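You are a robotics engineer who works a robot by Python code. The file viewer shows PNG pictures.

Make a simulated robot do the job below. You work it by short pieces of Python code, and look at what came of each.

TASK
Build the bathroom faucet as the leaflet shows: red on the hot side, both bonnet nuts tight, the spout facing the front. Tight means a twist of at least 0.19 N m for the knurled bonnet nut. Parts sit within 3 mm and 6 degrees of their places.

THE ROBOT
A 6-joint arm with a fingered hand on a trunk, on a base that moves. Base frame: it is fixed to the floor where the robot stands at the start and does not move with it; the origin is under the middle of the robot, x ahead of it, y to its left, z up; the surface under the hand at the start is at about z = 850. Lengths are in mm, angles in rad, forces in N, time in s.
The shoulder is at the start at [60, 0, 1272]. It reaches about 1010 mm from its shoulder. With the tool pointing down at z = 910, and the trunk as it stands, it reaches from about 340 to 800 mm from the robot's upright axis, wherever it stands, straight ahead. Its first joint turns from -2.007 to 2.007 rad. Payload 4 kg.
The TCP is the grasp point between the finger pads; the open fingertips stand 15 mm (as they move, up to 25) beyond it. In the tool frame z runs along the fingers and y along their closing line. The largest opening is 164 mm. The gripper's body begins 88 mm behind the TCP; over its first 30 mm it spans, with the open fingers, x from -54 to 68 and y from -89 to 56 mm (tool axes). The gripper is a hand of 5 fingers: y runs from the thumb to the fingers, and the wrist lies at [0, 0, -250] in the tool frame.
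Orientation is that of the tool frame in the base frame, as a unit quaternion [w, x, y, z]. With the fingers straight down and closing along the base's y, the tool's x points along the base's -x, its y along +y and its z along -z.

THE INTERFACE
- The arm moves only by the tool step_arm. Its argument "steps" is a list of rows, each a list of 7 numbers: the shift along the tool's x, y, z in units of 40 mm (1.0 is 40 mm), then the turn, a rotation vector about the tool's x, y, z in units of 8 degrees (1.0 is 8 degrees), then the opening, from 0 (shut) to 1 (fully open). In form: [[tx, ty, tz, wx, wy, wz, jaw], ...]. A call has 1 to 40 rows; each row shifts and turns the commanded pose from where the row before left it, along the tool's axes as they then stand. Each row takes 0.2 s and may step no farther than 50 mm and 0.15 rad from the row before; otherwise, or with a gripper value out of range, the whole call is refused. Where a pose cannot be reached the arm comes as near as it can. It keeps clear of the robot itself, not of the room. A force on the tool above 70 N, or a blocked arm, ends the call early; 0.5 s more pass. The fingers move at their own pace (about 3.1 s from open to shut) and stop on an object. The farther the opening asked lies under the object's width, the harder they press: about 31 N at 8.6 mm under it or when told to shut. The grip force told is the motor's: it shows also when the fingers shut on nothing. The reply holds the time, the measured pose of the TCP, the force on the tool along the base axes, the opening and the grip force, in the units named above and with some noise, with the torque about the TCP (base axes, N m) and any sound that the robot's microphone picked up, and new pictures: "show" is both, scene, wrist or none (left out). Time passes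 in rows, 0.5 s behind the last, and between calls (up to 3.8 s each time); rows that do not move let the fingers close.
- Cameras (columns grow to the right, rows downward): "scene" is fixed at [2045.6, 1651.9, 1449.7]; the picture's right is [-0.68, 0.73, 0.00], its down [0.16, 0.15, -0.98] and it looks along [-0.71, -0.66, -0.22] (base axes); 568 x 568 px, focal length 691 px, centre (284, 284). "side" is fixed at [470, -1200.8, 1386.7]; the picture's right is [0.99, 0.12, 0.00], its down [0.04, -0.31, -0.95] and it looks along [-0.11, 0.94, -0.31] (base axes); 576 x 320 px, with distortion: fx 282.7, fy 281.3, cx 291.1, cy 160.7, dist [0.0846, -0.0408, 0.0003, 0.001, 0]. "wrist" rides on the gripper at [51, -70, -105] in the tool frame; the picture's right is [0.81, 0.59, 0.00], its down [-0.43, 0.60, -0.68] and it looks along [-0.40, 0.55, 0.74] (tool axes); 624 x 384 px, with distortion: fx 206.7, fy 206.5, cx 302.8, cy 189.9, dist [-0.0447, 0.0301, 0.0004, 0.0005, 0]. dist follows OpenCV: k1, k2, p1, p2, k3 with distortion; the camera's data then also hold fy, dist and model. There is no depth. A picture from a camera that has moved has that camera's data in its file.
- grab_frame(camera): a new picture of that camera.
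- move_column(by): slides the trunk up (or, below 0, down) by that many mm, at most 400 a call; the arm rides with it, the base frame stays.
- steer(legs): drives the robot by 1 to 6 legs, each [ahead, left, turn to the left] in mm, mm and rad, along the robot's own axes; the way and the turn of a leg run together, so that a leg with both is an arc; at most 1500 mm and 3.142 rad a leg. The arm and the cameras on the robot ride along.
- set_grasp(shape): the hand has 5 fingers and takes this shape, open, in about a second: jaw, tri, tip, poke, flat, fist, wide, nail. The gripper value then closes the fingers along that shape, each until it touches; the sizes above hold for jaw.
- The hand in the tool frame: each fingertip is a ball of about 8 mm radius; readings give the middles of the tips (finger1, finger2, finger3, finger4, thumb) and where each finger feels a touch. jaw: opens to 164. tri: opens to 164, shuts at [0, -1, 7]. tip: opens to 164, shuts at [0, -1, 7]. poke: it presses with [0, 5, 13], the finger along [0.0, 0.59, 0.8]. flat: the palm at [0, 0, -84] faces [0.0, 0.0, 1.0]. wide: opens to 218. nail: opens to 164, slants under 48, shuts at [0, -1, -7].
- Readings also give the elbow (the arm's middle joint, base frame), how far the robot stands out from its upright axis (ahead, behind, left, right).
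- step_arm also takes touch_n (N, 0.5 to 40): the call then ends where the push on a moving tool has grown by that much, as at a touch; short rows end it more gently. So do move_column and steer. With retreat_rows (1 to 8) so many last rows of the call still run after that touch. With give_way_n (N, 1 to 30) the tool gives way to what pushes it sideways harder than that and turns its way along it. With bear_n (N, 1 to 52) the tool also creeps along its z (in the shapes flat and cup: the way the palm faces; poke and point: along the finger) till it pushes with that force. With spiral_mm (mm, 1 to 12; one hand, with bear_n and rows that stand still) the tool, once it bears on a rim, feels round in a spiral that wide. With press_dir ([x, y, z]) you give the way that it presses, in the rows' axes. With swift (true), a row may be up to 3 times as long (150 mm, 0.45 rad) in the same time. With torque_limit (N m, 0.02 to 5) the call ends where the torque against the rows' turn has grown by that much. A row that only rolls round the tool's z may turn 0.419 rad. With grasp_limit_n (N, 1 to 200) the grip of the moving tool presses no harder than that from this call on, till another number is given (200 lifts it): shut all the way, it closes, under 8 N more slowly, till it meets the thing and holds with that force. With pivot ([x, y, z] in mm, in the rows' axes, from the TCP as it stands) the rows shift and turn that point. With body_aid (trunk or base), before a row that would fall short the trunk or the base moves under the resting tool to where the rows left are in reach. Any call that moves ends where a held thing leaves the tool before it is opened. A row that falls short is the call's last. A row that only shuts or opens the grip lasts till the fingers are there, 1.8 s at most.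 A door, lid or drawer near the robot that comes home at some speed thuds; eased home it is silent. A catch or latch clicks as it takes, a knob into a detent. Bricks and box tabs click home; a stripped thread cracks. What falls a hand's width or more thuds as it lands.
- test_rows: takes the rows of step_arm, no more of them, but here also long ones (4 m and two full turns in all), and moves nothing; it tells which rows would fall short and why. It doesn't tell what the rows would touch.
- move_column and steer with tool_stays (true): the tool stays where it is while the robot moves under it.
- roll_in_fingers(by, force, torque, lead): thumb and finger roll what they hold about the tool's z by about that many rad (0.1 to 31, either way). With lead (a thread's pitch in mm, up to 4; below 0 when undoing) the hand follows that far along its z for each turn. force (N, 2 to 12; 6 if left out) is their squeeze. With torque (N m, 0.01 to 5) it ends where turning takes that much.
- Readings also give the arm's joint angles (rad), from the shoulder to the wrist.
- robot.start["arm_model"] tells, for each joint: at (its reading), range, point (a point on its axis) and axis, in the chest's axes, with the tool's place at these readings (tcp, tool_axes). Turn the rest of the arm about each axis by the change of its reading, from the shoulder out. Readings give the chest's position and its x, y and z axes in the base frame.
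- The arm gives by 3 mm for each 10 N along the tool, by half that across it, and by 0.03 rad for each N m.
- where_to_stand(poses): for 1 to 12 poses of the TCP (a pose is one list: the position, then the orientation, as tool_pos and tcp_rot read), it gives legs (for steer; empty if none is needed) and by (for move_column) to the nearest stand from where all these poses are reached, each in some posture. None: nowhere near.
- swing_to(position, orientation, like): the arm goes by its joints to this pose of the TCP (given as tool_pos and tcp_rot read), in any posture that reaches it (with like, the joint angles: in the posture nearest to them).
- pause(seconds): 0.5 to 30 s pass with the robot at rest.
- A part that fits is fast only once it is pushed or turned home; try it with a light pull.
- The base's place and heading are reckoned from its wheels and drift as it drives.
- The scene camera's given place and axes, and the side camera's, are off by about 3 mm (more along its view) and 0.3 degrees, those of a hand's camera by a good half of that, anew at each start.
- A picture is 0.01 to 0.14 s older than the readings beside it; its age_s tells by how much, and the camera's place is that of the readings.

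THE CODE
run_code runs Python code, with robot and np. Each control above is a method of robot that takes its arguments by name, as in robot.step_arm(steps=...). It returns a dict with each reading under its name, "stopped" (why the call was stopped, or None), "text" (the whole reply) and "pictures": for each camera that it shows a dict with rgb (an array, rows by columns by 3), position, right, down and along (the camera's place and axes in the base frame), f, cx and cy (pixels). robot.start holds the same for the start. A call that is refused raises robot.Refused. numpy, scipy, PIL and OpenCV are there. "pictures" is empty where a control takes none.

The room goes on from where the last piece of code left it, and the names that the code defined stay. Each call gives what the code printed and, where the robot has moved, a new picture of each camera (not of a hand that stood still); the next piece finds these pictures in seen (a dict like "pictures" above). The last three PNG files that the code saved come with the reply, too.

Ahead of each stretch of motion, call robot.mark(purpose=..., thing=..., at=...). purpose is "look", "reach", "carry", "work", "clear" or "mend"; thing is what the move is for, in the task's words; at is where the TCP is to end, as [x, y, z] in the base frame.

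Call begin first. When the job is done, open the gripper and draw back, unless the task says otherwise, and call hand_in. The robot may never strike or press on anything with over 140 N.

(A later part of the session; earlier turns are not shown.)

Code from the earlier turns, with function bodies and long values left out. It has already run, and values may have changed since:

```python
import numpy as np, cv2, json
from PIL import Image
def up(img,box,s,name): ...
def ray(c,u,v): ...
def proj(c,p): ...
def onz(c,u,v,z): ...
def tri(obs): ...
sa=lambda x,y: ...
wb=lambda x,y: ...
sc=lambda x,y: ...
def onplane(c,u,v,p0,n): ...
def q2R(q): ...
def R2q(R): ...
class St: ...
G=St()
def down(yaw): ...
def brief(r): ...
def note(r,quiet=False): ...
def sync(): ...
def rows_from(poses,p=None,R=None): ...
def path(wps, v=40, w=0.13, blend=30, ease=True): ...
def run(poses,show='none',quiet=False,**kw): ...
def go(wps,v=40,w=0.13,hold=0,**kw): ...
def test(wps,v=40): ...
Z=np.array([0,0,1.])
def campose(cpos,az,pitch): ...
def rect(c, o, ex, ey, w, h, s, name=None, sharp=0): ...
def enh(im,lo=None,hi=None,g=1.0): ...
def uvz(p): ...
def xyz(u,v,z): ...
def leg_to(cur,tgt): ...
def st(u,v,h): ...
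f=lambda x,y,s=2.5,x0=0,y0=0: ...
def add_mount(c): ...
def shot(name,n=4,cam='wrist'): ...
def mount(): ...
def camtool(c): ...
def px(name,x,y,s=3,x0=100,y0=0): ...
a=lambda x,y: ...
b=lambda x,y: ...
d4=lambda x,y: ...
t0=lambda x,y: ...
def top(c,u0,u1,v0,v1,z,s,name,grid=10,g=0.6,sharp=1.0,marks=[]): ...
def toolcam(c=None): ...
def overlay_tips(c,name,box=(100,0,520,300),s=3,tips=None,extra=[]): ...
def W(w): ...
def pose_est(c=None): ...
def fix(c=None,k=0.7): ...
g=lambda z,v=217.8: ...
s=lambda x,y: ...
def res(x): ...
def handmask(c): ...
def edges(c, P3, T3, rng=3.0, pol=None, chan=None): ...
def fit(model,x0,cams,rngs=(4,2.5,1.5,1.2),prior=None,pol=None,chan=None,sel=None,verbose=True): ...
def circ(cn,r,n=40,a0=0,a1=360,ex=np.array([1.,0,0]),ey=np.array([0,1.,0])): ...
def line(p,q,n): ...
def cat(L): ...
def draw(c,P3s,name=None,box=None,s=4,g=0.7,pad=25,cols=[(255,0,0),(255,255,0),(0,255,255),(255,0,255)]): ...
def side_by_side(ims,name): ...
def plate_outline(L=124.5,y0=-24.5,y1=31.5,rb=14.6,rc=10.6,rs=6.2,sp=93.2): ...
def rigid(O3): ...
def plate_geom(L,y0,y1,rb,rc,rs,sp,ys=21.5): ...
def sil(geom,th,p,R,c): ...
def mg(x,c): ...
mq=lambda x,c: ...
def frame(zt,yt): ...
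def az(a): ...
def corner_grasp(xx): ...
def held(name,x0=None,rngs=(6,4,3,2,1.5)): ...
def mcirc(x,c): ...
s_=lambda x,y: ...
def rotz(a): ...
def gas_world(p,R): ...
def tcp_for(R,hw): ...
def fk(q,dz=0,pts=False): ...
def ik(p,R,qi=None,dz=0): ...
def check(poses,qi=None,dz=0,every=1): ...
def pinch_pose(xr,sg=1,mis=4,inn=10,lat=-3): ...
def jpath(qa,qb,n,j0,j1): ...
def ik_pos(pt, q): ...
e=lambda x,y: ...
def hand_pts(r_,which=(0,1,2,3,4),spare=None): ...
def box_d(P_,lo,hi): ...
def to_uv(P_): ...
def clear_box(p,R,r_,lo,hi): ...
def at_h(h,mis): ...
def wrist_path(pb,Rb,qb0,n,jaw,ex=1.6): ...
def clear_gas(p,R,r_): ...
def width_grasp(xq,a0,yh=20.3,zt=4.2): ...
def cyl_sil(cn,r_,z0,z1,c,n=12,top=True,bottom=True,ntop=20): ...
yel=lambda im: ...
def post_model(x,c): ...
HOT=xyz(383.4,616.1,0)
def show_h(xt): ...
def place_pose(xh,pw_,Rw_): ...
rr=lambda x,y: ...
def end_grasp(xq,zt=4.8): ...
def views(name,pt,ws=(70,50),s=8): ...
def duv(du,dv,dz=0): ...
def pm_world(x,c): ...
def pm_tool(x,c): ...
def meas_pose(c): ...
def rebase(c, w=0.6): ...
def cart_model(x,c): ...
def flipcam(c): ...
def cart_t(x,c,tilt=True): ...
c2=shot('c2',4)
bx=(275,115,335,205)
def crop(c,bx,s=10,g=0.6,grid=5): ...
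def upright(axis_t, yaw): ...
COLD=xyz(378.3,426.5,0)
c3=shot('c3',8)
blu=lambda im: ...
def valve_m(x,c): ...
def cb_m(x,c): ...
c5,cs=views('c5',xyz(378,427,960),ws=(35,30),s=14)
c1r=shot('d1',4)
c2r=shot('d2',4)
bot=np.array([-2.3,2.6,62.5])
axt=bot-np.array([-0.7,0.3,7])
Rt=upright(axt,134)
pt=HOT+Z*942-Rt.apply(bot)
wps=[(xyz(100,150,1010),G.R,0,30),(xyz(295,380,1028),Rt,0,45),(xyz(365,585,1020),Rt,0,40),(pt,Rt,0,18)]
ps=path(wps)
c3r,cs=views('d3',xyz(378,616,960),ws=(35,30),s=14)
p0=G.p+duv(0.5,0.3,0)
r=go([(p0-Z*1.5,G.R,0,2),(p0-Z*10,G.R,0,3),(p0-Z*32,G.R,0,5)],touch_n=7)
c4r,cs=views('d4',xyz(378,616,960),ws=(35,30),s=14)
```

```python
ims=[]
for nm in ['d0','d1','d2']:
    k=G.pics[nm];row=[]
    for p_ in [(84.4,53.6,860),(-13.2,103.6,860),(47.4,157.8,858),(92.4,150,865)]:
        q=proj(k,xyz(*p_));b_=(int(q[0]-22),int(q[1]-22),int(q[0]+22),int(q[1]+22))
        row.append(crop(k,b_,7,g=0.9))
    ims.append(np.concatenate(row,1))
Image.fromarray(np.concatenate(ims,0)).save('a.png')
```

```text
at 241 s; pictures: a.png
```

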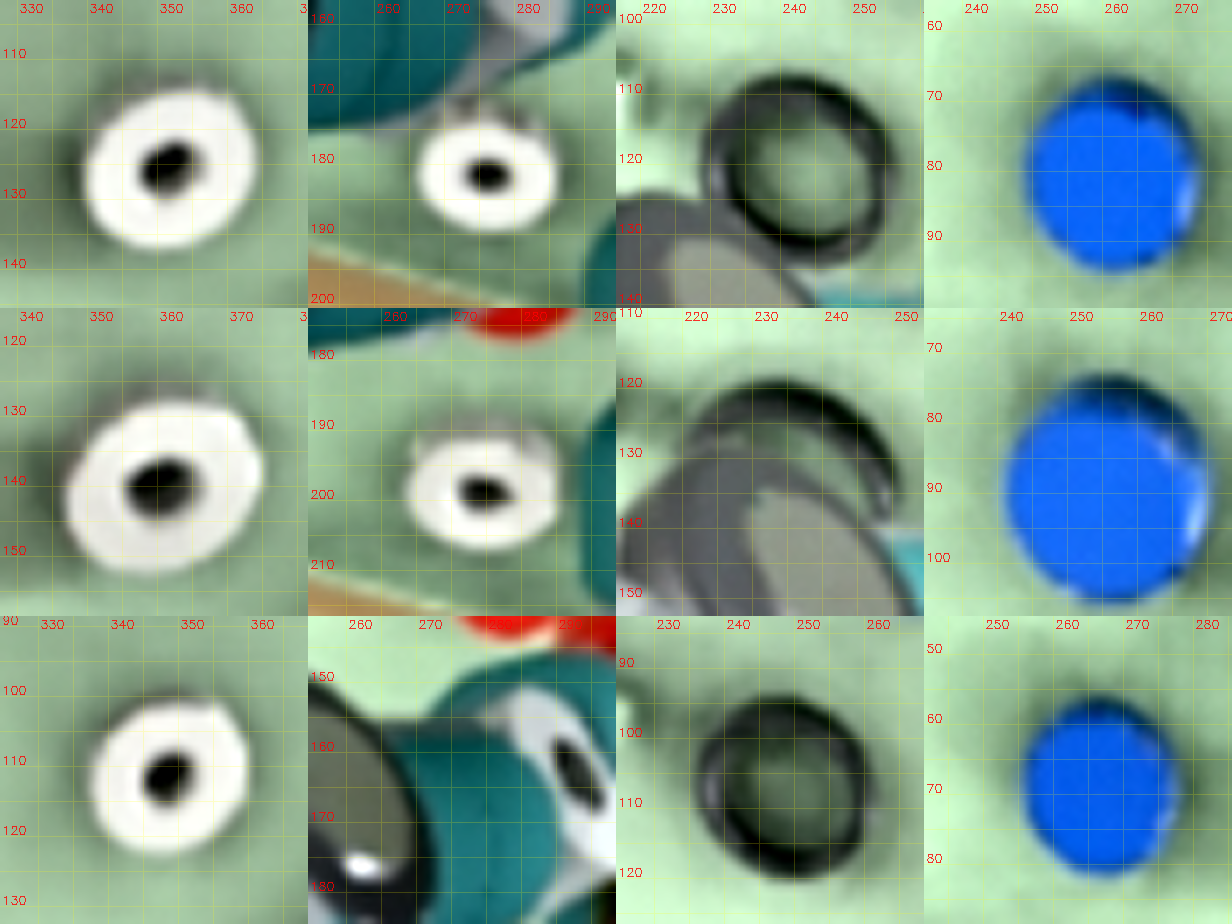

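```python
for i,l in enumerate(G.log[:19]):
    if 'fingertips' in l:
        print(i,l['t'],l.get('shape'),'w',l['grip_width'],'F',l['finger_force'],l.get('touch'),l['fingertips'],uvz(np.array(l['tool_pos'])).round(0),l['wrist_force'])
def ring_m(x,c):
    cn=xyz(x[0],x[1],x[2]);d=c['position'][:2]-cn[:2];a0=np.degrees(np.arctan2(d[1],d[0]))
    return cat([circ(cn,x[3],30,a0+50,a0+310),circ(cn,x[4],12)])
for p_,nms in (((84.4,53.6),['d0','d1','d2']),((-13.2,103.6),['d0','d1'])):
    for nm in nms:
        xw_=fit(ring_m,[p_[0],p_[1],859,11.5,3.8],[G.pics[nm]],rngs=(2.5,1.5),prior=lambda x:np.array([(x[2]-859)*5]),verbose=False);print(nm,xw_.round(2))
names=[n for n in G.pics if n.startswith('g')][:6]
ims=[cv2.resize(enh(G.pics[n]['rgbf'][60:280,180:420],g=0.7),None,fx=1.7,fy=1.7) for n in names]
Image.fromarray(np.concatenate([np.concatenate(ims[:3],1),np.concatenate(ims[3:6],1)],0)).save('a.png')
```

```text
0 0.9 nail w 163.8 F 0.1 None [[110.6, -36.4, -10.5], [53.8, 72.2, 7.1], [-52.7, 73.1, 6.6], [-110.8, -35.6, -10.3], [-0.4, -89.9, 6.3]] [  31.   69. 1141.] [-0.8, -0.4, -0.6]
1 2.4 nail w 163.9 F 0.0 None [[112.4, -35.7, -10.4], [53.8, 72.2, 7.1], [-52.7, 73.1, 6.6], [-112.2, -36.2, -11.2], [-0.4, -89.9, 6.3]] [  26.  209. 1128.] [-0.2, 0.2, -0.2]
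2 5.7 nail w 163.9 F 0.0 None [[112.4, -35.7, -10.4], [53.8, 72.2, 7.1], [-52.7, 73.1, 6.6], [-112.2, -36.2, -11.2], [-0.4, -89.9, 6.3]] [   5.  622. 1087.] [-0.6, 0.0, 0.2]
3 7.0 nail w 163.9 F 0.1 None [[112.4, -35.7, -10.4], [53.8, 72.2, 7.1], [-52.7, 73.1, 6.6], [-112.2, -36.2, -11.2], [-0.4, -89.9, 6.3]] [  22.  524. 1035.] [-0.7, 0.4, 0.5]
4 10.8 nail w 163.9 F 0.1 None [[112.4, -35.7, -10.4], [53.8, 72.2, 7.1], [-52.7, 73.1, 6.6], [-112.2, -36.2, -11.2], [-0.4, -89.9, 6.3]] [ -85.  200. 1217.] [0.0, 0.2, -0.1]
5 15.3 nail w 163.9 F 0.1 None [[112.4, -35.7, -10.4], [53.8, 72.2, 7.1], [-52.7, 73.1, 6.6], [-112.2, -36.2, -11.2], [-0.4, -89.9, 6.3]] [ -23.  894. 1216.] [-0.1, -0.4, 0.2]
6 21.4 nail w 163.9 F 0.1 None [[112.4, -35.7, -10.4], [53.8, 72.2, 7.1], [-52.7, 73.1, 6.6], [-112.2, -36.2, -11.2], [-0.4, -89.9, 6.3]] [ 204.  900. 1216.] [-1.2, -0.6, 0.0]
7 29.3 nail w 163.9 F 0.0 None [[112.4, -35.7, -10.4], [53.8, 72.2, 7.1], [-52.7, 73.1, 6.6], [-112.2, -36.2, -11.2], [-0.4, -89.9, 6.3]] [ 428.  610. 1216.] [-0.5, -0.8, -0.1]
8 32.7 nail w 163.9 F 0.0 None [[112.4, -35.7, -10.4], [53.8, 72.2, 7.1], [-52.7, 73.1, 6.6], [-112.2, -36.2, -11.2], [-0.4, -89.9, 6.3]] [ 366.  140. 1217.] [-0.8, 0.2, 1.0]
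9 34.8 nail w 163.9 F 0.0 None [[112.4, -35.7, -10.4], [53.8, 72.2, 7.1], [-52.7, 73.1, 6.6], [-112.2, -36.2, -11.2], [-0.4, -89.9, 6.3]] [ 366.  142. 1087.] [0.2, 0.5, -0.8]
10 36.5 nail w 163.9 F 0.0 None [[112.4, -35.7, -10.4], [53.8, 72.2, 7.1], [-52.7, 73.1, 6.6], [-112.2, -36.2, -11.2], [-0.4, -89.9, 6.3]] [ 213.  238. 1050.] [0.2, 0.5, 0.0]
11 38.5 nail w 82.2 F 0.2 None [[112.4, -35.7, -10.4], [28.9, 38.5, 6.3], [-27.6, 39.1, 6.6], [-112.2, -36.2, -11.2], [0.3, -49.1, 6.0]] [101. 213. 984.] [-0.9, -0.5, -0.6]
12 40.4 nail w 63.0 F 0.0 None [[112.3, -36.3, -9.6], [23.1, 31.9, 2.3], [-22.7, 31.2, 2.0], [-112.2, -35.4, -9.4], [0.2, -39.6, 2.7]] [102. 211. 897.] [-0.4, -0.6, -0.4]
13 41.5 nail w 63.3 F 0.2 None [[112.3, -36.3, -9.6], [23.1, 31.9, 2.3], [-22.7, 31.2, 2.0], [-112.2, -35.4, -9.4], [0.2, -39.6, 2.7]] [100. 213. 877.] [-0.1, 0.1, 0.6]
14 43.6 nail w 68.2 F 0.0 None [[112.8, -37.4, -11.5], [24.0, 34.5, 3.3], [-24.6, 32.6, 4.9], [-113.5, -36.9, -11.1], [-0.1, -41.8, 4.0]] [ 99. 212. 872.] [0.4, 0.5, -0.5]
15 45.1 nail w 57.7 F 9.6 [[102.5, -33.1, 4.9], [19.4, 23.2, -0.5], [-20.5, 23.3, -0.7], [-102.7, -33.2, 4.1], [-0.6, -34.0, 6.3]] [[101.2, -33.6, -2.5], [19.7, 28.9, -0.7], [-20.1, 28.5, -1.6], [-103.7, -33.4, -1.9], [0.4, -34.2, -1.8]] [100. 212. 874.] [-0.4, 0.4, 4.3]
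16 46.2 nail w 37.8 F 10.2 None [[96.9, -30.8, 2.3], [13.7, 19.3, -10.5], [-13.8, 19.6, -10.5], [-94.6, -31.1, 2.7], [0.1, -24.1, -10.7]] [100. 211. 883.] [1.1, -0.2, -0.5]
17 47.5 nail w 62.4 F 0.0 None [[111.7, -35.6, -10.8], [25.4, 35.7, 3.4], [-25.5, 34.6, 4.6], [-112.2, -35.3, -10.2], [-0.2, -42.3, 4.6]] [101. 212. 898.] [0.1, -0.3, -0.2]
18 48.5 tri w 152.9 F 0.1 None [[113.4, -35.7, -10.7], [51.6, 72.2, 6.4], [-52.6, 71.0, 7.2], [-112.2, -35.3, -10.2], [0.5, -89.5, 6.9]] [101. 213. 898.] [0.8, 0.4, 0.4]
d0 [ 83.66  51.01 859.    12.37   3.59]
d1 [ 81.85  51.06 859.    12.35   3.83]
d2 [ 83.83  52.03 859.    12.44   3.5 ]
d0 [-11.54 105.89 859.    10.57   4.34]
d1 [-10.79 102.44 859.    11.43   4.93]
at 241 s; pictures: a.png
```

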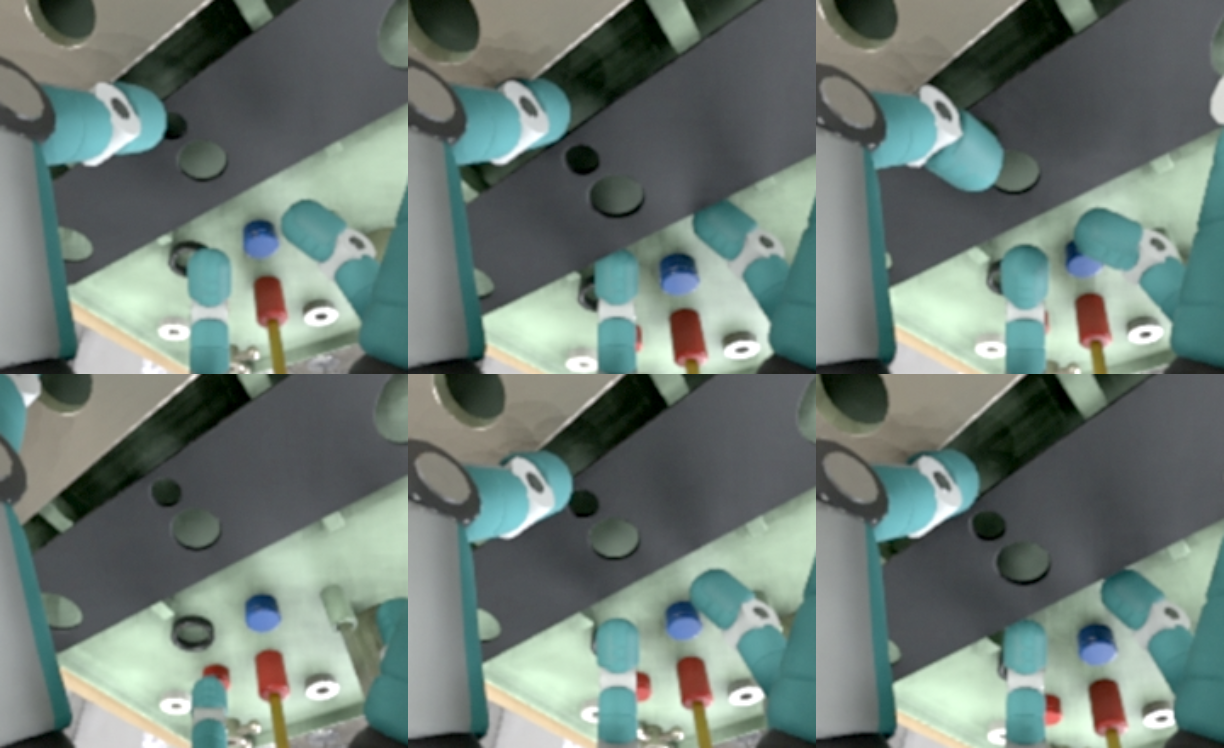

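```python
rebase(c4r,0.5);p0=G.p.copy()
robot.mark(purpose='clear',thing='red cartridge',at=[float(x) for x in p0+Z*42])
r=run([(p0,G.R,W(24))],grasp_limit_n=200,quiet=True)
r=go([(p0+Z*42,G.R,W(40),20)],quiet=True)
r=note(robot.set_grasp(shape='nail'),True);G.j=1.0
W2=xyz(83,51.3,0);Rw2=down(-76.3)
robot.mark(purpose='reach',thing='white washer',at=[float(x) for x in W2+Z*857])
wps=[(xyz(350,500,1035),down(90),W(120),40),(xyz(320,370,1030),down(40),W(70),40),(xyz(190,190,1005),down(-25),W(36),40),(W2+duv(5,5,985),Rw2,W(35),35),(W2+Z*915,Rw2,W(35),22)]
ps=path(wps,w=0.145);print(len(ps),robot.test_rows(steps=rows_from(ps))['text'][:300])
r=run(ps)
print(r['fingertips'])
c,cs=views('w0',xyz(110,60,920),ws=(45,35),s=12)
print(uvz(camtool(c)[0]),uvz(np.array(r['tool_pos'])),uvz(G.p))
```

```text
30 every row is in reach
fingertips at the last pose, as now bent (base frame): [[494.0, -25.0, 922.0], [613.0, -57.0, 906.0], [638.0, -158.0, 906.0], [547.0, -239.0, 919.0], [468.0, -146.0, 905.0]]
{'t': 251.2, 'stopped': None, 'tool_pos': [554.7, -125.3, 912.9], 'wrist_force': [0.4, 1.0, 1.2], 'wrist_torque': [-0.03, -0.01, 0.01], 'grip_width': 35.0, 'finger_force': 0.0}
   yaw/tilt [-76.3   0.2   0.1] joints [-0.237, 0.998, 0.0, 1.194, -0.003, 0.948, 2.864]
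    joints allow a turn about the tool's z of : [0.0, -5.76]
[[112.9, -37.0, -10.7], [14.8, 21.0, -7.4], [-15.7, 21.8, -7.2], [-113.2, -36.9, -11.1], [0.3, -26.1, -7.8]]
[ 82.6  48.6 913.2] [ 81.5  51.4 912.9] [ 83.   51.3 915. ]
at 251 s; pictures: scene, wrist, side, a.png, b.png
```

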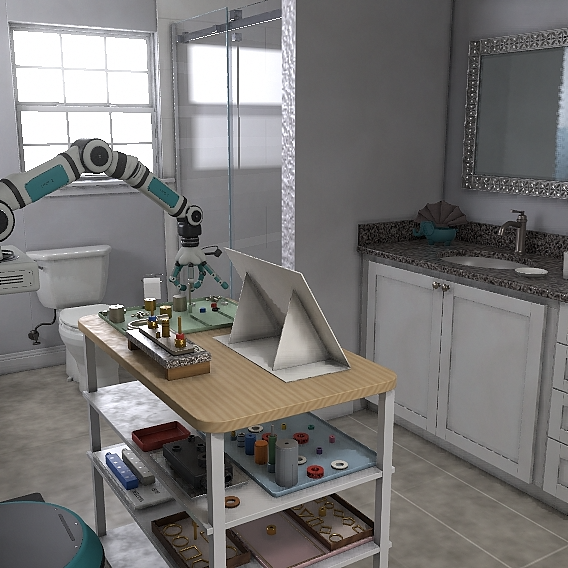

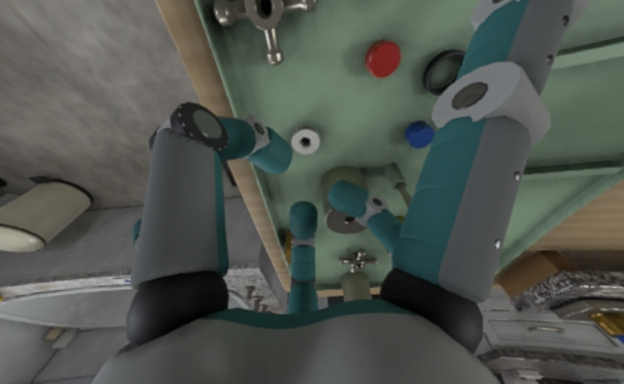

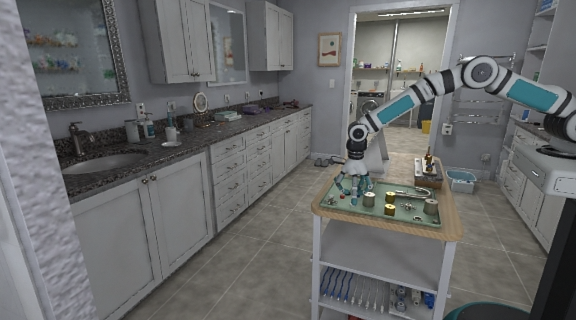

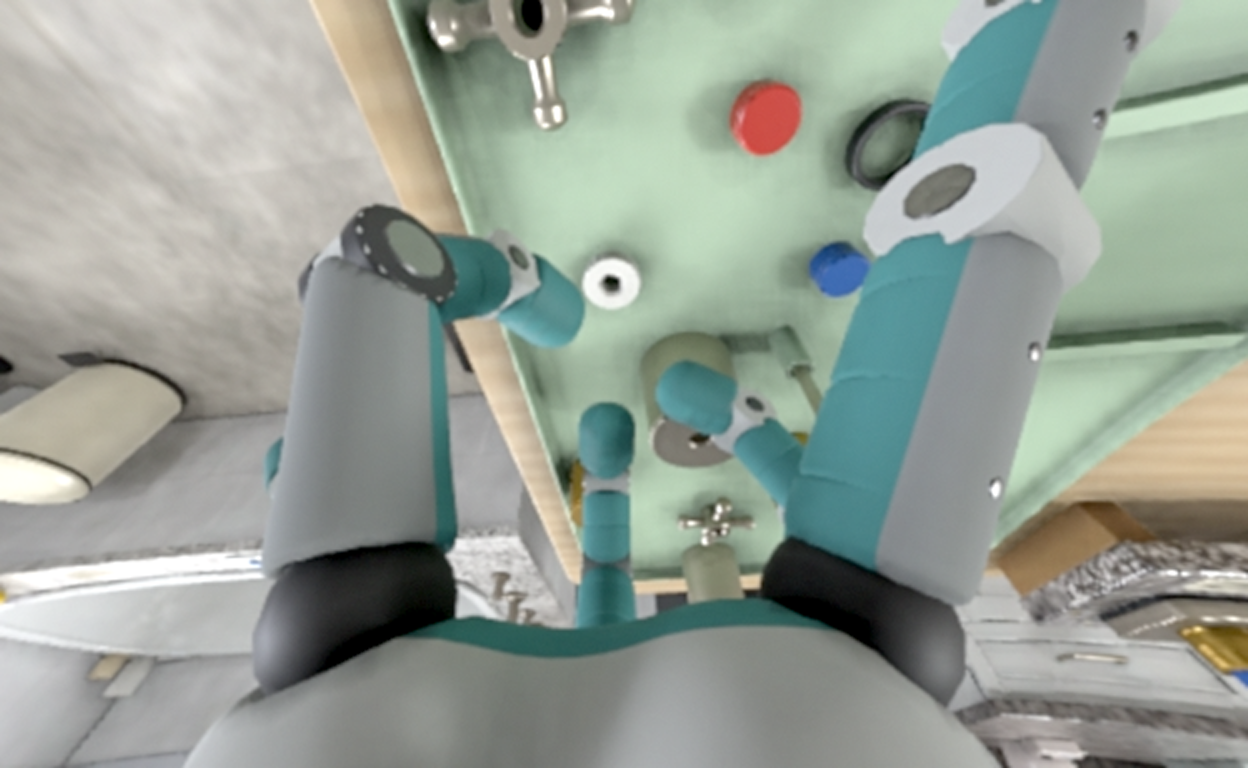

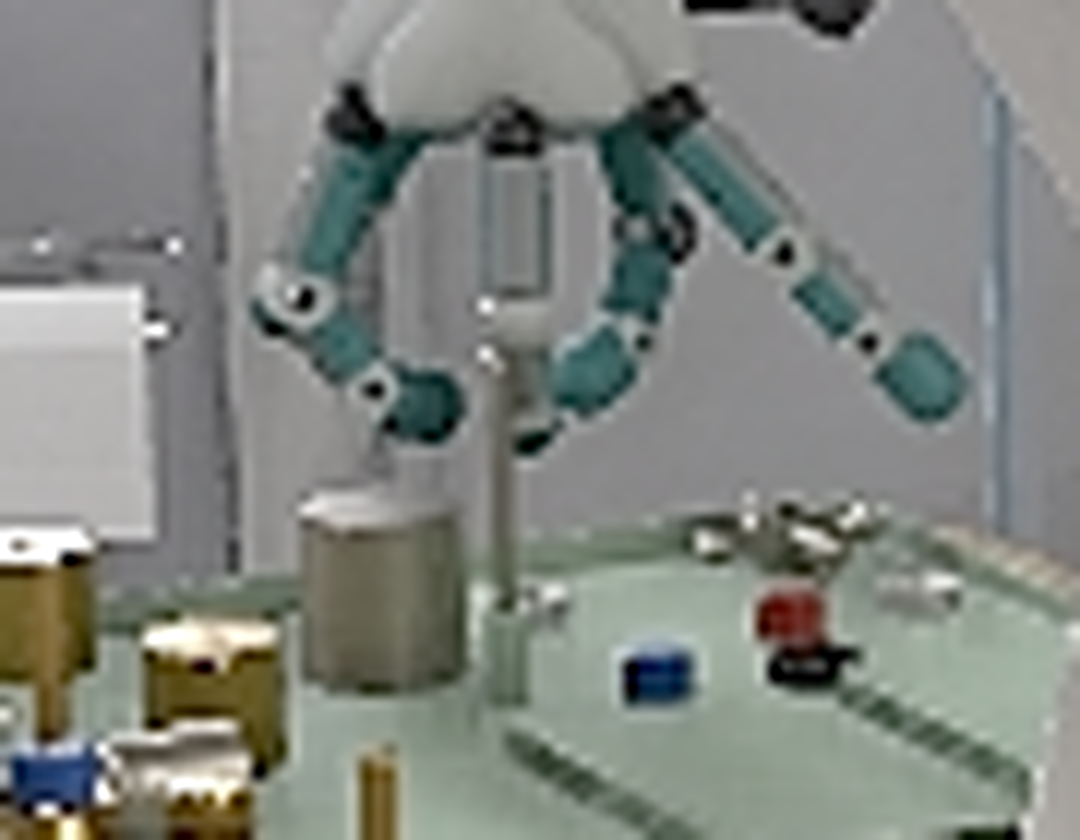

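```python
c['position']=c['position']+0.5*(np.array(r['tool_pos'])-camtool(c)[0])   # mean of the two noisy readings
xw_=fit(ring_m,[83,51.3,859,12.3,3.8],[G.pics[n] for n in('d0','d1','d2','w0')],rngs=(3.5,2.5,1.5));print(xw_.round(2))
def cen(c,p_,z,r_,rin=None,rg=(3,2,1.5),chan=None):
    m=(lambda x,c: ring_m([x[0],x[1],z,x[2],x[3]],c)) if rin else (lambda x,c: tuple(a[:30] for a in ring_m([x[0],x[1],z,x[2],1],c)))
    x=fit(m,[p_[0],p_[1],r_]+([rin] if rin else []),[c],rngs=rg,verbose=False,chan=chan);return x
for z in(857,860):
    print(z,[cen(G.pics[n],(83,51.3),z,12.3,3.8).round(1) for n in('d0','d1','d2','w0')])
rebase(c,1.0);print(uvz(G.p))
draw(c,[ring_m(xw_,c)[0]],'a.png',s=12,pad=10)
top(c,-50,140,0,180,862,6,'b.png')
```

```text
fit n [42, 33, 42, 37] rms px 0.41
[ 84.55  52.79 862.03  12.13   3.55]
857 [array([83. , 50.2, 12.5,  3.7]), array([81. , 50. , 12.5,  3.9]), array([83.3, 51.3, 12.5,  3.5]), array([87.4, 52.5, 12.5,  3.7])]
860 [array([84. , 51.4, 12.3,  3.6]), array([82.2, 51.6, 12.3,  3.8]), array([84.1, 52.4, 12.4,  3.5]), array([85.7, 52.7, 12.3,  3.6])]
[ 82.1  50.  913.1]
at 251 s; pictures: a.png, b.png
```

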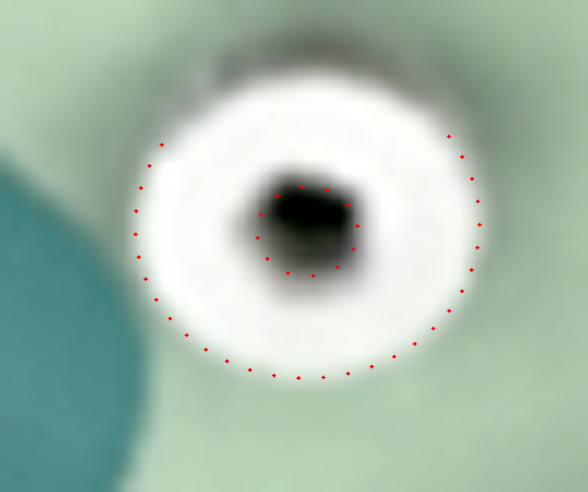

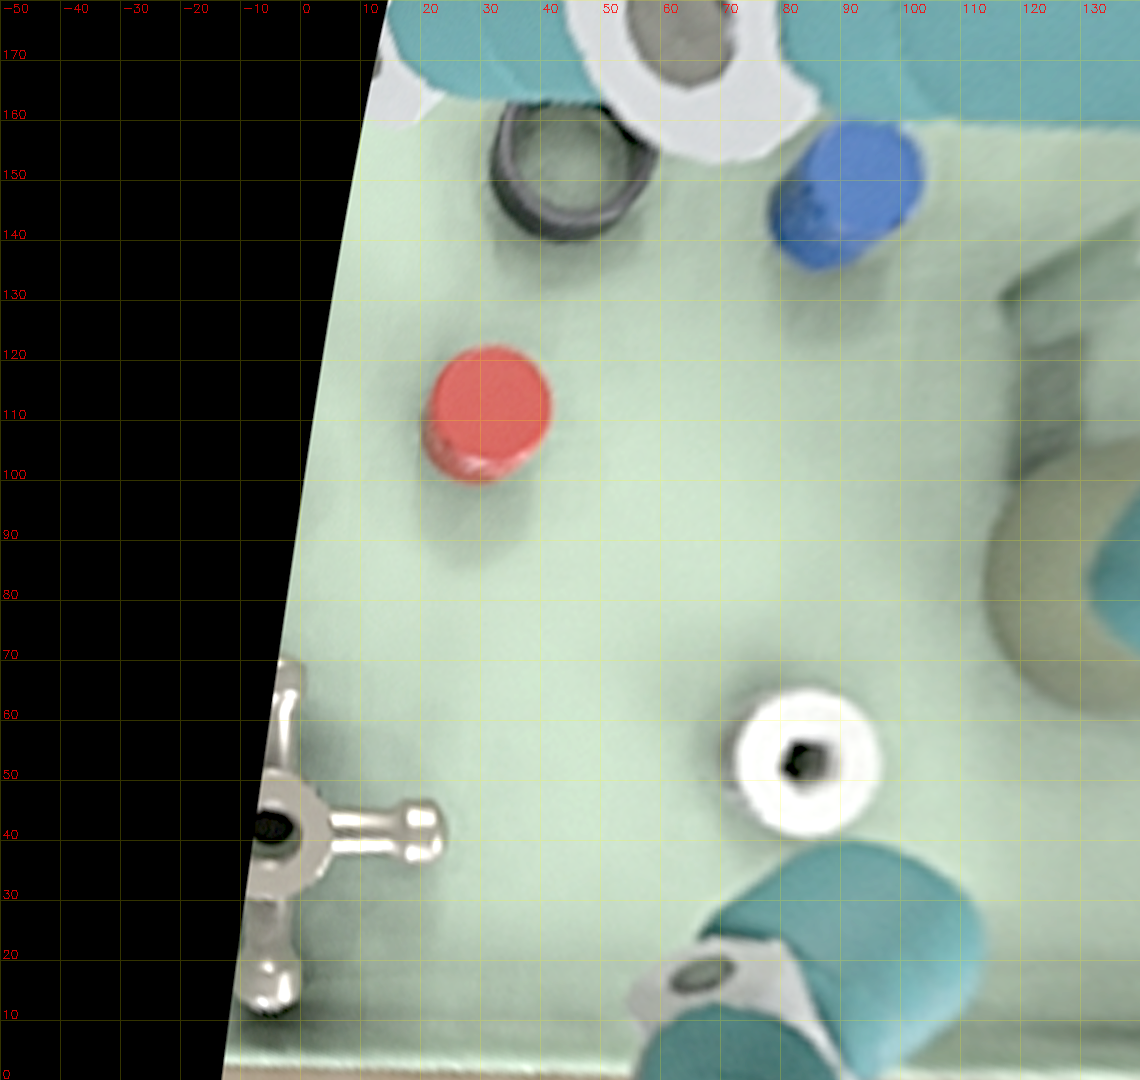

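```python
W2=xyz(84.5,52.8,0)
robot.mark(purpose='reach',thing='white washer',at=[float(x) for x in W2+Z*857])
r=go([(W2+Z*872,Rw2,W(35),14)],quiet=True)
r=go([(W2+Z*850,Rw2,W(35),3)],touch_n=3)
print(r['fingertips'],r.get('touch'))
c,cs=views('w1',xyz(110,60,900),ws=(45,35),s=12)
f_=flipcam(c)
Image.fromarray(crop(c,(250,130,370,230),8)).save('c.png')
print(uvz(camtool(c)[0]),uvz(np.array(r['tool_pos'])),uvz(G.p))
```

```text
{'t': 255.3, 'stopped': "stopped in row 9: the force on the tool changed by as much as was asked; the commanded pose now lies on the row's line, as far along as the tool got", 'tool_pos': [559.3, -123.2, 854.3], 'wrist_force': [0.1, -0.7, 0.3], 'wrist_torque': [0.0, 0.0, -0.05], 'grip_width': 35.0, 'finger_force': 0.0}
   yaw/tilt [-76.3   0.2   0.1] joints [-0.234, 1.094, 0.0, 1.178, -0.005, 0.867, 2.861]
    touch : [None, None, [-15.0, 21.9, 0.4], None, [-0.2, -24.8, -0.5]]
    joints allow a turn about the tool's z of : [0.175, -5.76]
    stopped in row 9 : the force on the tool changed by as much as was asked; the commanded pose now lies on the row's line, as far along as the tool got
[[112.9, -37.0, -10.7], [14.8, 21.0, -7.4], [-14.8, 21.1, -8.3], [-113.2, -36.9, -11.1], [0.6, -24.5, -8.2]] [None, None, [-15.0, 21.9, 0.4], None, [-0.2, -24.8, -0.5]]
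[ 85.7  52.8 853.3] [ 85.5  54.6 854.3] [ 85.5  54.6 854.3]
at 255 s; pictures: scene, wrist, side, a.png, b.png, c.png
```

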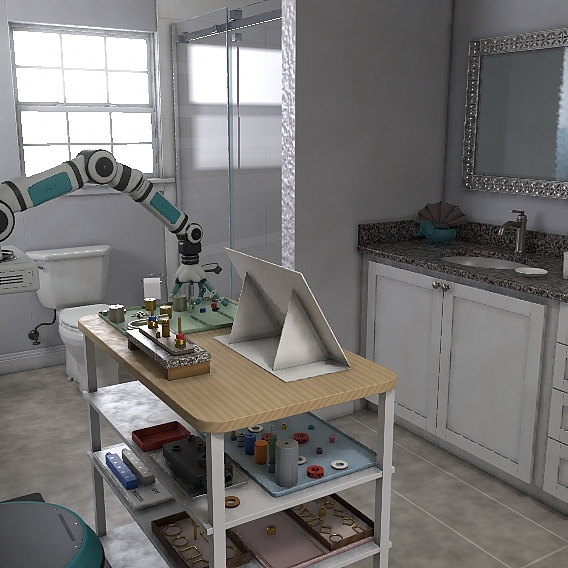

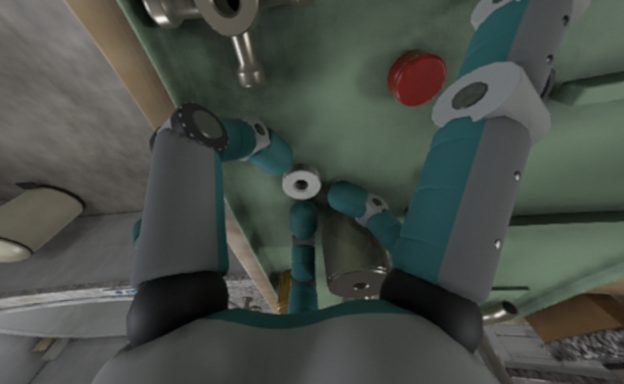

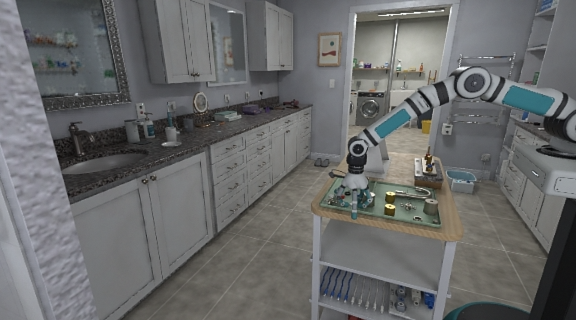

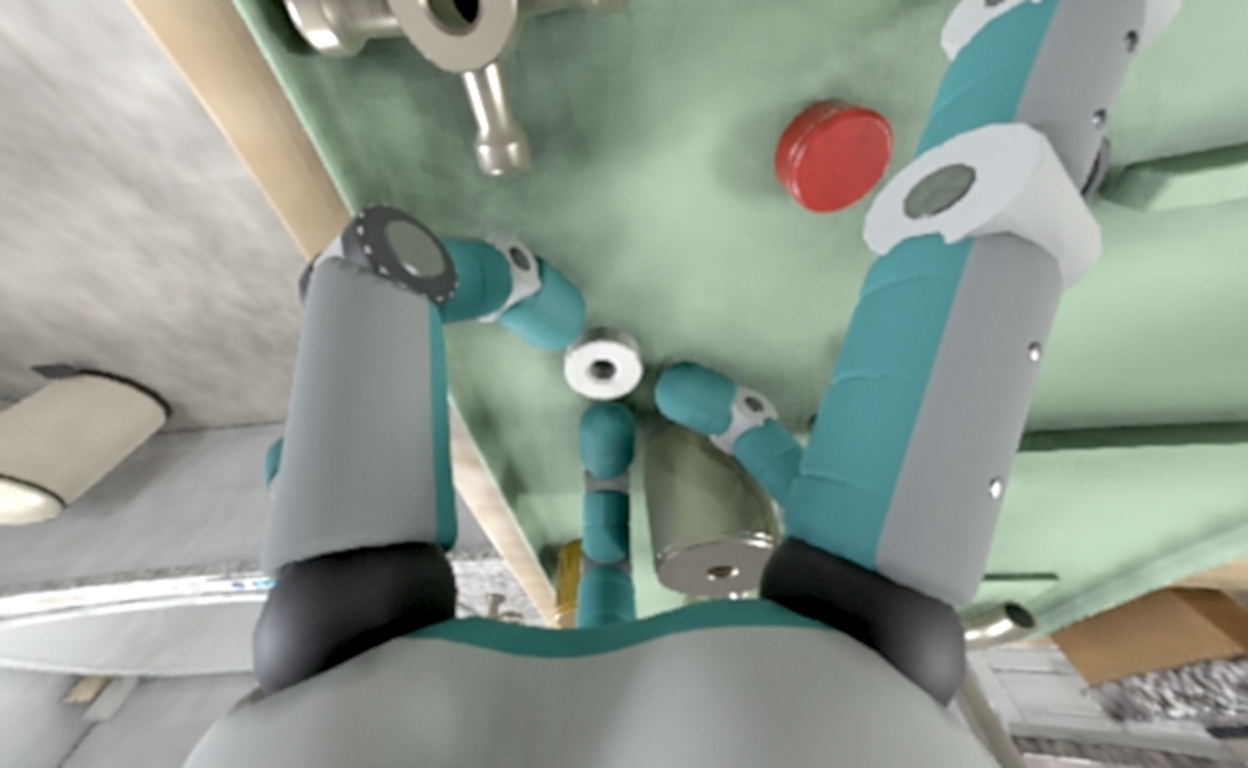

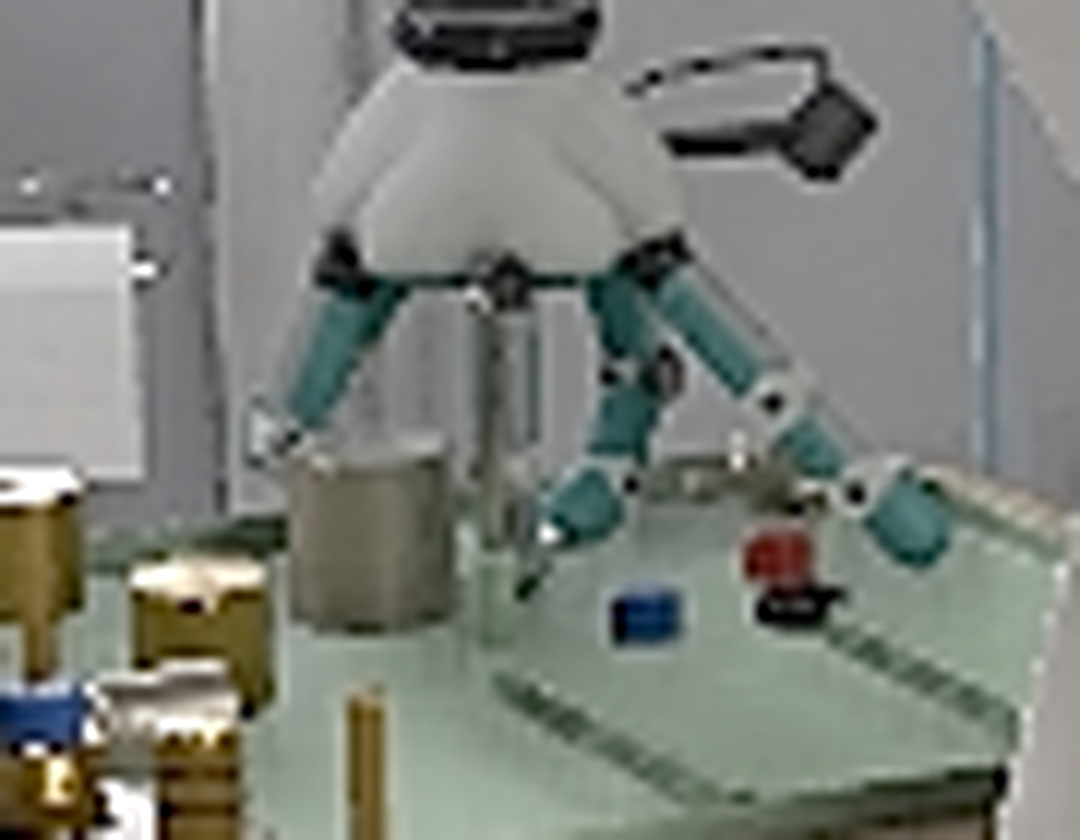

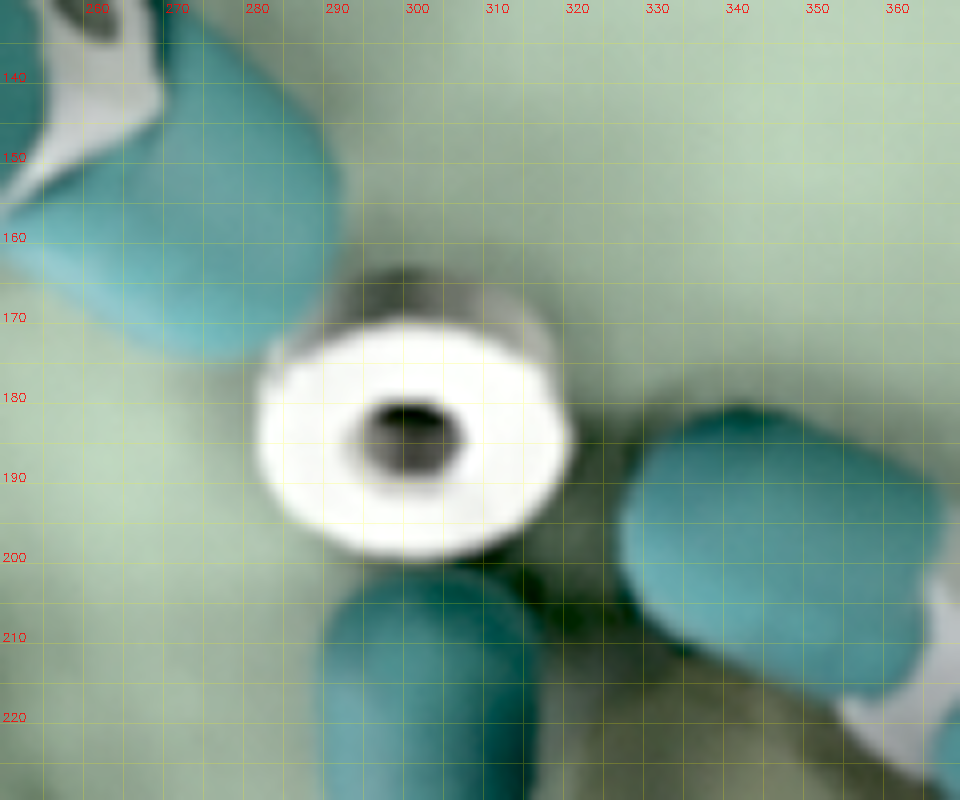

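```python
rebase(c,0.5);p0=G.p.copy()
r=run([(p0,G.R,0)]*3,grasp_limit_n=5,bear_n=3)
print(r['fingertips'],r.get('touch'))
sync();p0=G.p.copy()
robot.mark(purpose='carry',thing='white washer',at=[float(x) for x in COLD+Z*950])
r=run([(p0+Z*8*k,G.R,0) for k in range(1,6)])
print(r['fingertips'],r.get('touch'))
c2w=shot('w2',4)
side_by_side([crop(c,(260,140,350,230),7),crop(c2w,(260,140,350,230),7)],'a.png')
```

```text
{'t': 256.8, 'stopped': None, 'tool_pos': [559.6, -123.4, 854.2], 'wrist_force': [-0.2, 0.2, 2.1], 'wrist_torque': [0.25, 0.18, 0.0], 'grip_width': 20.3, 'finger_force': 4.9}
   yaw/tilt [-76.4  -0.1  -0.1] joints [-0.232, 1.093, 0.0, 1.182, 0.003, 0.862, 2.854]
    mean force : [0.26, 0.51, 2.83]
    touch : [[107.8, -34.9, -0.4], [6.9, 9.0, -8.0], [-6.8, 8.8, -8.1], None, [0.4, -12.4, -7.0]]
    joints allow a turn about the tool's z of : [0.175, -5.76]
[[108.1, -34.3, -5.5], [10.2, 13.8, -7.7], [-10.0, 14.2, -8.8], [-103.1, -33.9, -2.9], [0.3, -18.3, -7.7]] [[107.8, -34.9, -0.4], [6.9, 9.0, -8.0], [-6.8, 8.8, -8.1], None, [0.4, -12.4, -7.0]]
{'t': 258.3, 'stopped': None, 'tool_pos': [559.8, -123.3, 893.5], 'wrist_force': [0.3, -0.2, 0.2], 'wrist_torque': [-0.03, 0.0, 0.02], 'grip_width': 20.0, 'finger_force': 4.8}
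   yaw/tilt [-76.2  -0.2  -0. ] joints [-0.232, 1.023, 0.0, 1.204, 0.003, 0.915, 2.852]
    touch : [None, [8.2, 9.1, -8.2], [-8.0, 9.3, -7.6], None, [0.7, -11.7, -6.5]]
    joints allow a turn about the tool's z of : [0.0, -5.76]
[[102.1, -32.6, -2.3], [10.2, 13.8, -7.7], [-10.0, 14.2, -8.8], [-93.5, -30.6, 2.5], [-0.1, -17.9, -7.0]] [None, [8.2, 9.1, -8.2], [-8.0, 9.3, -7.6], None, [0.7, -11.7, -6.5]]
at 258 s; pictures: scene, wrist, side, a.png
```

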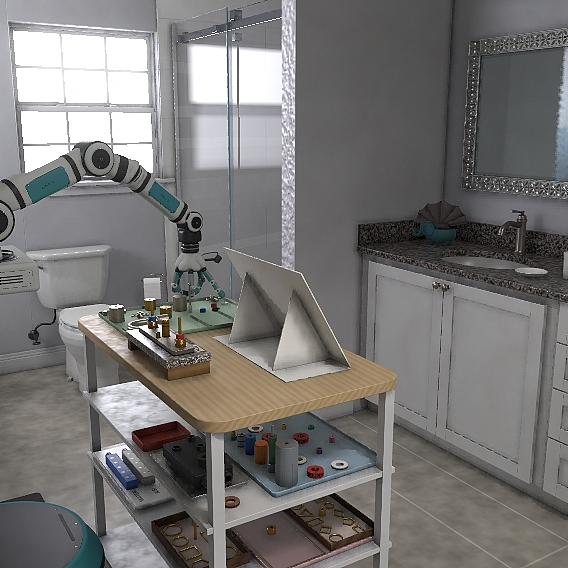

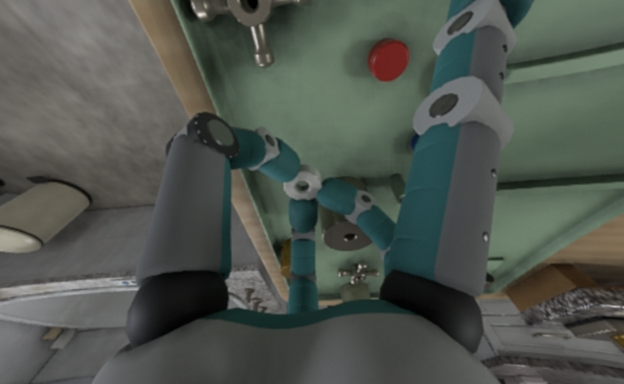

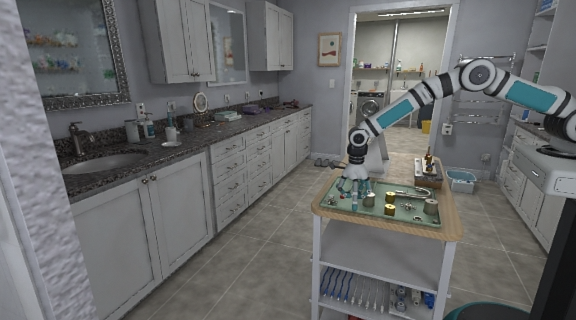

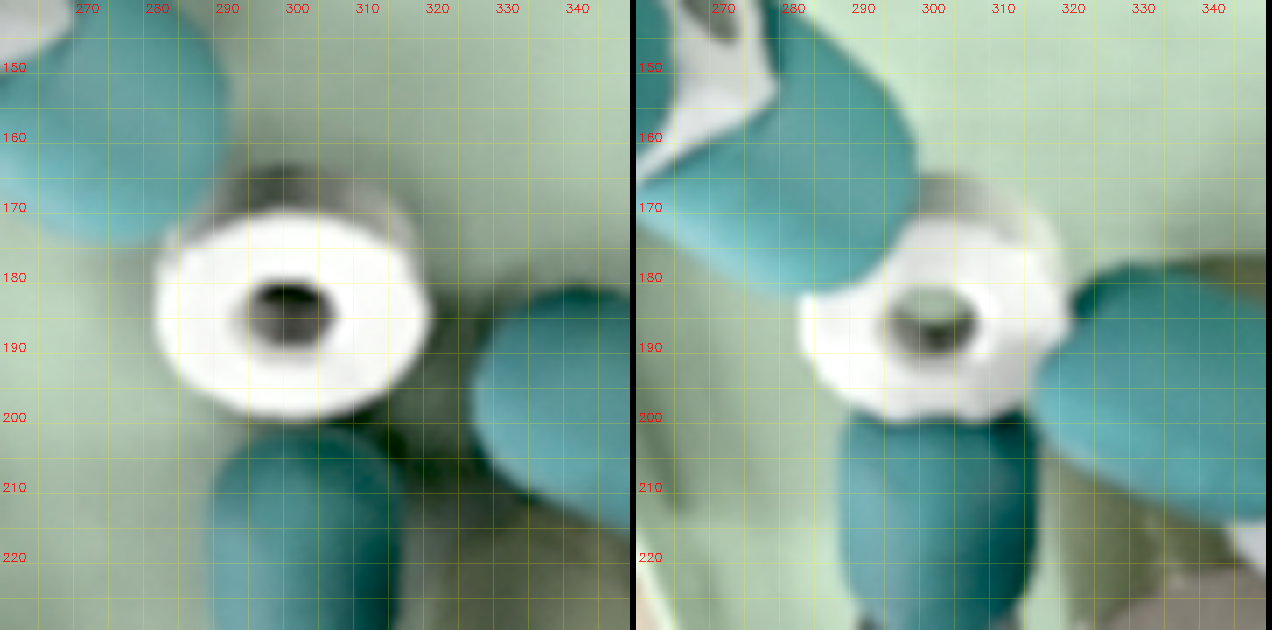

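```python
def ring_t(x,c,z=None):
    cn=np.array([x[0],x[1],x[2]]);d=c['position'][:2]-cn[:2];a0=np.degrees(np.arctan2(d[1],d[0]))
    return cat([circ(cn,x[3],30,a0+20,a0+340),circ(cn,x[4],16)])
f_=flipcam(c2w)
xr=fit(ring_t,[0,0,7.6,12,4.3],[f_],rngs=(2.5,1.5),prior=lambda x:np.array([(x[2]-7.6)*5]));print(xr.round(2))
draw(f_,[ring_t(xr,f_)[0]],'b.png',s=10,pad=10)
held=np.array([xr[0],-xr[1],0.])
rebase(c2w,0.5);p0=G.p.copy()
SC=xyz(378.4,425.8,0);SH=xyz(383.6,615.8,0)
Rt=down(-50)
pt=SC+Z*995-Rt.apply(held)
wps=[(p0+Z*85,G.R,0,22),(p0+duv(40,45,112),G.R,0,30),(pt+duv(-30,-40,15),Rt,0,42),(pt,Rt,0,16)]
ps=path(wps);print(len(ps),robot.test_rows(steps=rows_from(ps))['text'][:60])
r=run(ps)
print(r['fingertips'],r.get('touch'))
c3w,cs=views('w3',xyz(378,427,985),ws=(35,30),s=14)
Image.fromarray(crop(c3w,(260,105,350,215),8)).save('a.png')
print(uvz(camtool(c3w)[0]),uvz(np.array(r['tool_pos'])),uvz(G.p))
```

```text
fit n [24] rms px 0.33
[ 0.37  0.04  7.6  12.1   4.04]
19 every row is in reach
fingertips at the last pose, as now be
{'t': 263.3, 'stopped': None, 'tool_pos': [937.2, 161.2, 993.2], 'wrist_force': [-0.3, -0.7, 0.1], 'wrist_torque': [-0.01, 0.01, -0.01], 'grip_width': 19.6, 'finger_force': 4.6}
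   yaw/tilt [-50.1  -0.2  -0.1] joints [0.553, 0.307, 0.0, 2.155, 0.003, 0.679, 1.609]
    touch : [None, [7.0, 9.6, -6.4], [-8.2, 7.9, -7.0], None, [-0.6, -12.2, -6.3]]
    joints allow a turn about the tool's z of : [1.396, -4.538]
[[102.1, -32.6, -2.3], [9.8, 14.2, -6.7], [-10.6, 13.6, -7.1], [-93.7, -30.1, 3.0], [-0.1, -17.9, -7.0]] [None, [7.0, 9.6, -6.4], [-8.2, 7.9, -7.0], None, [-0.6, -12.2, -6.3]]
[382.5 421.8 993.5] [381.4 423.5 993.2] [378.7 425.6 995. ]
at 263 s; pictures: scene, wrist, side, b.png, a.png
```

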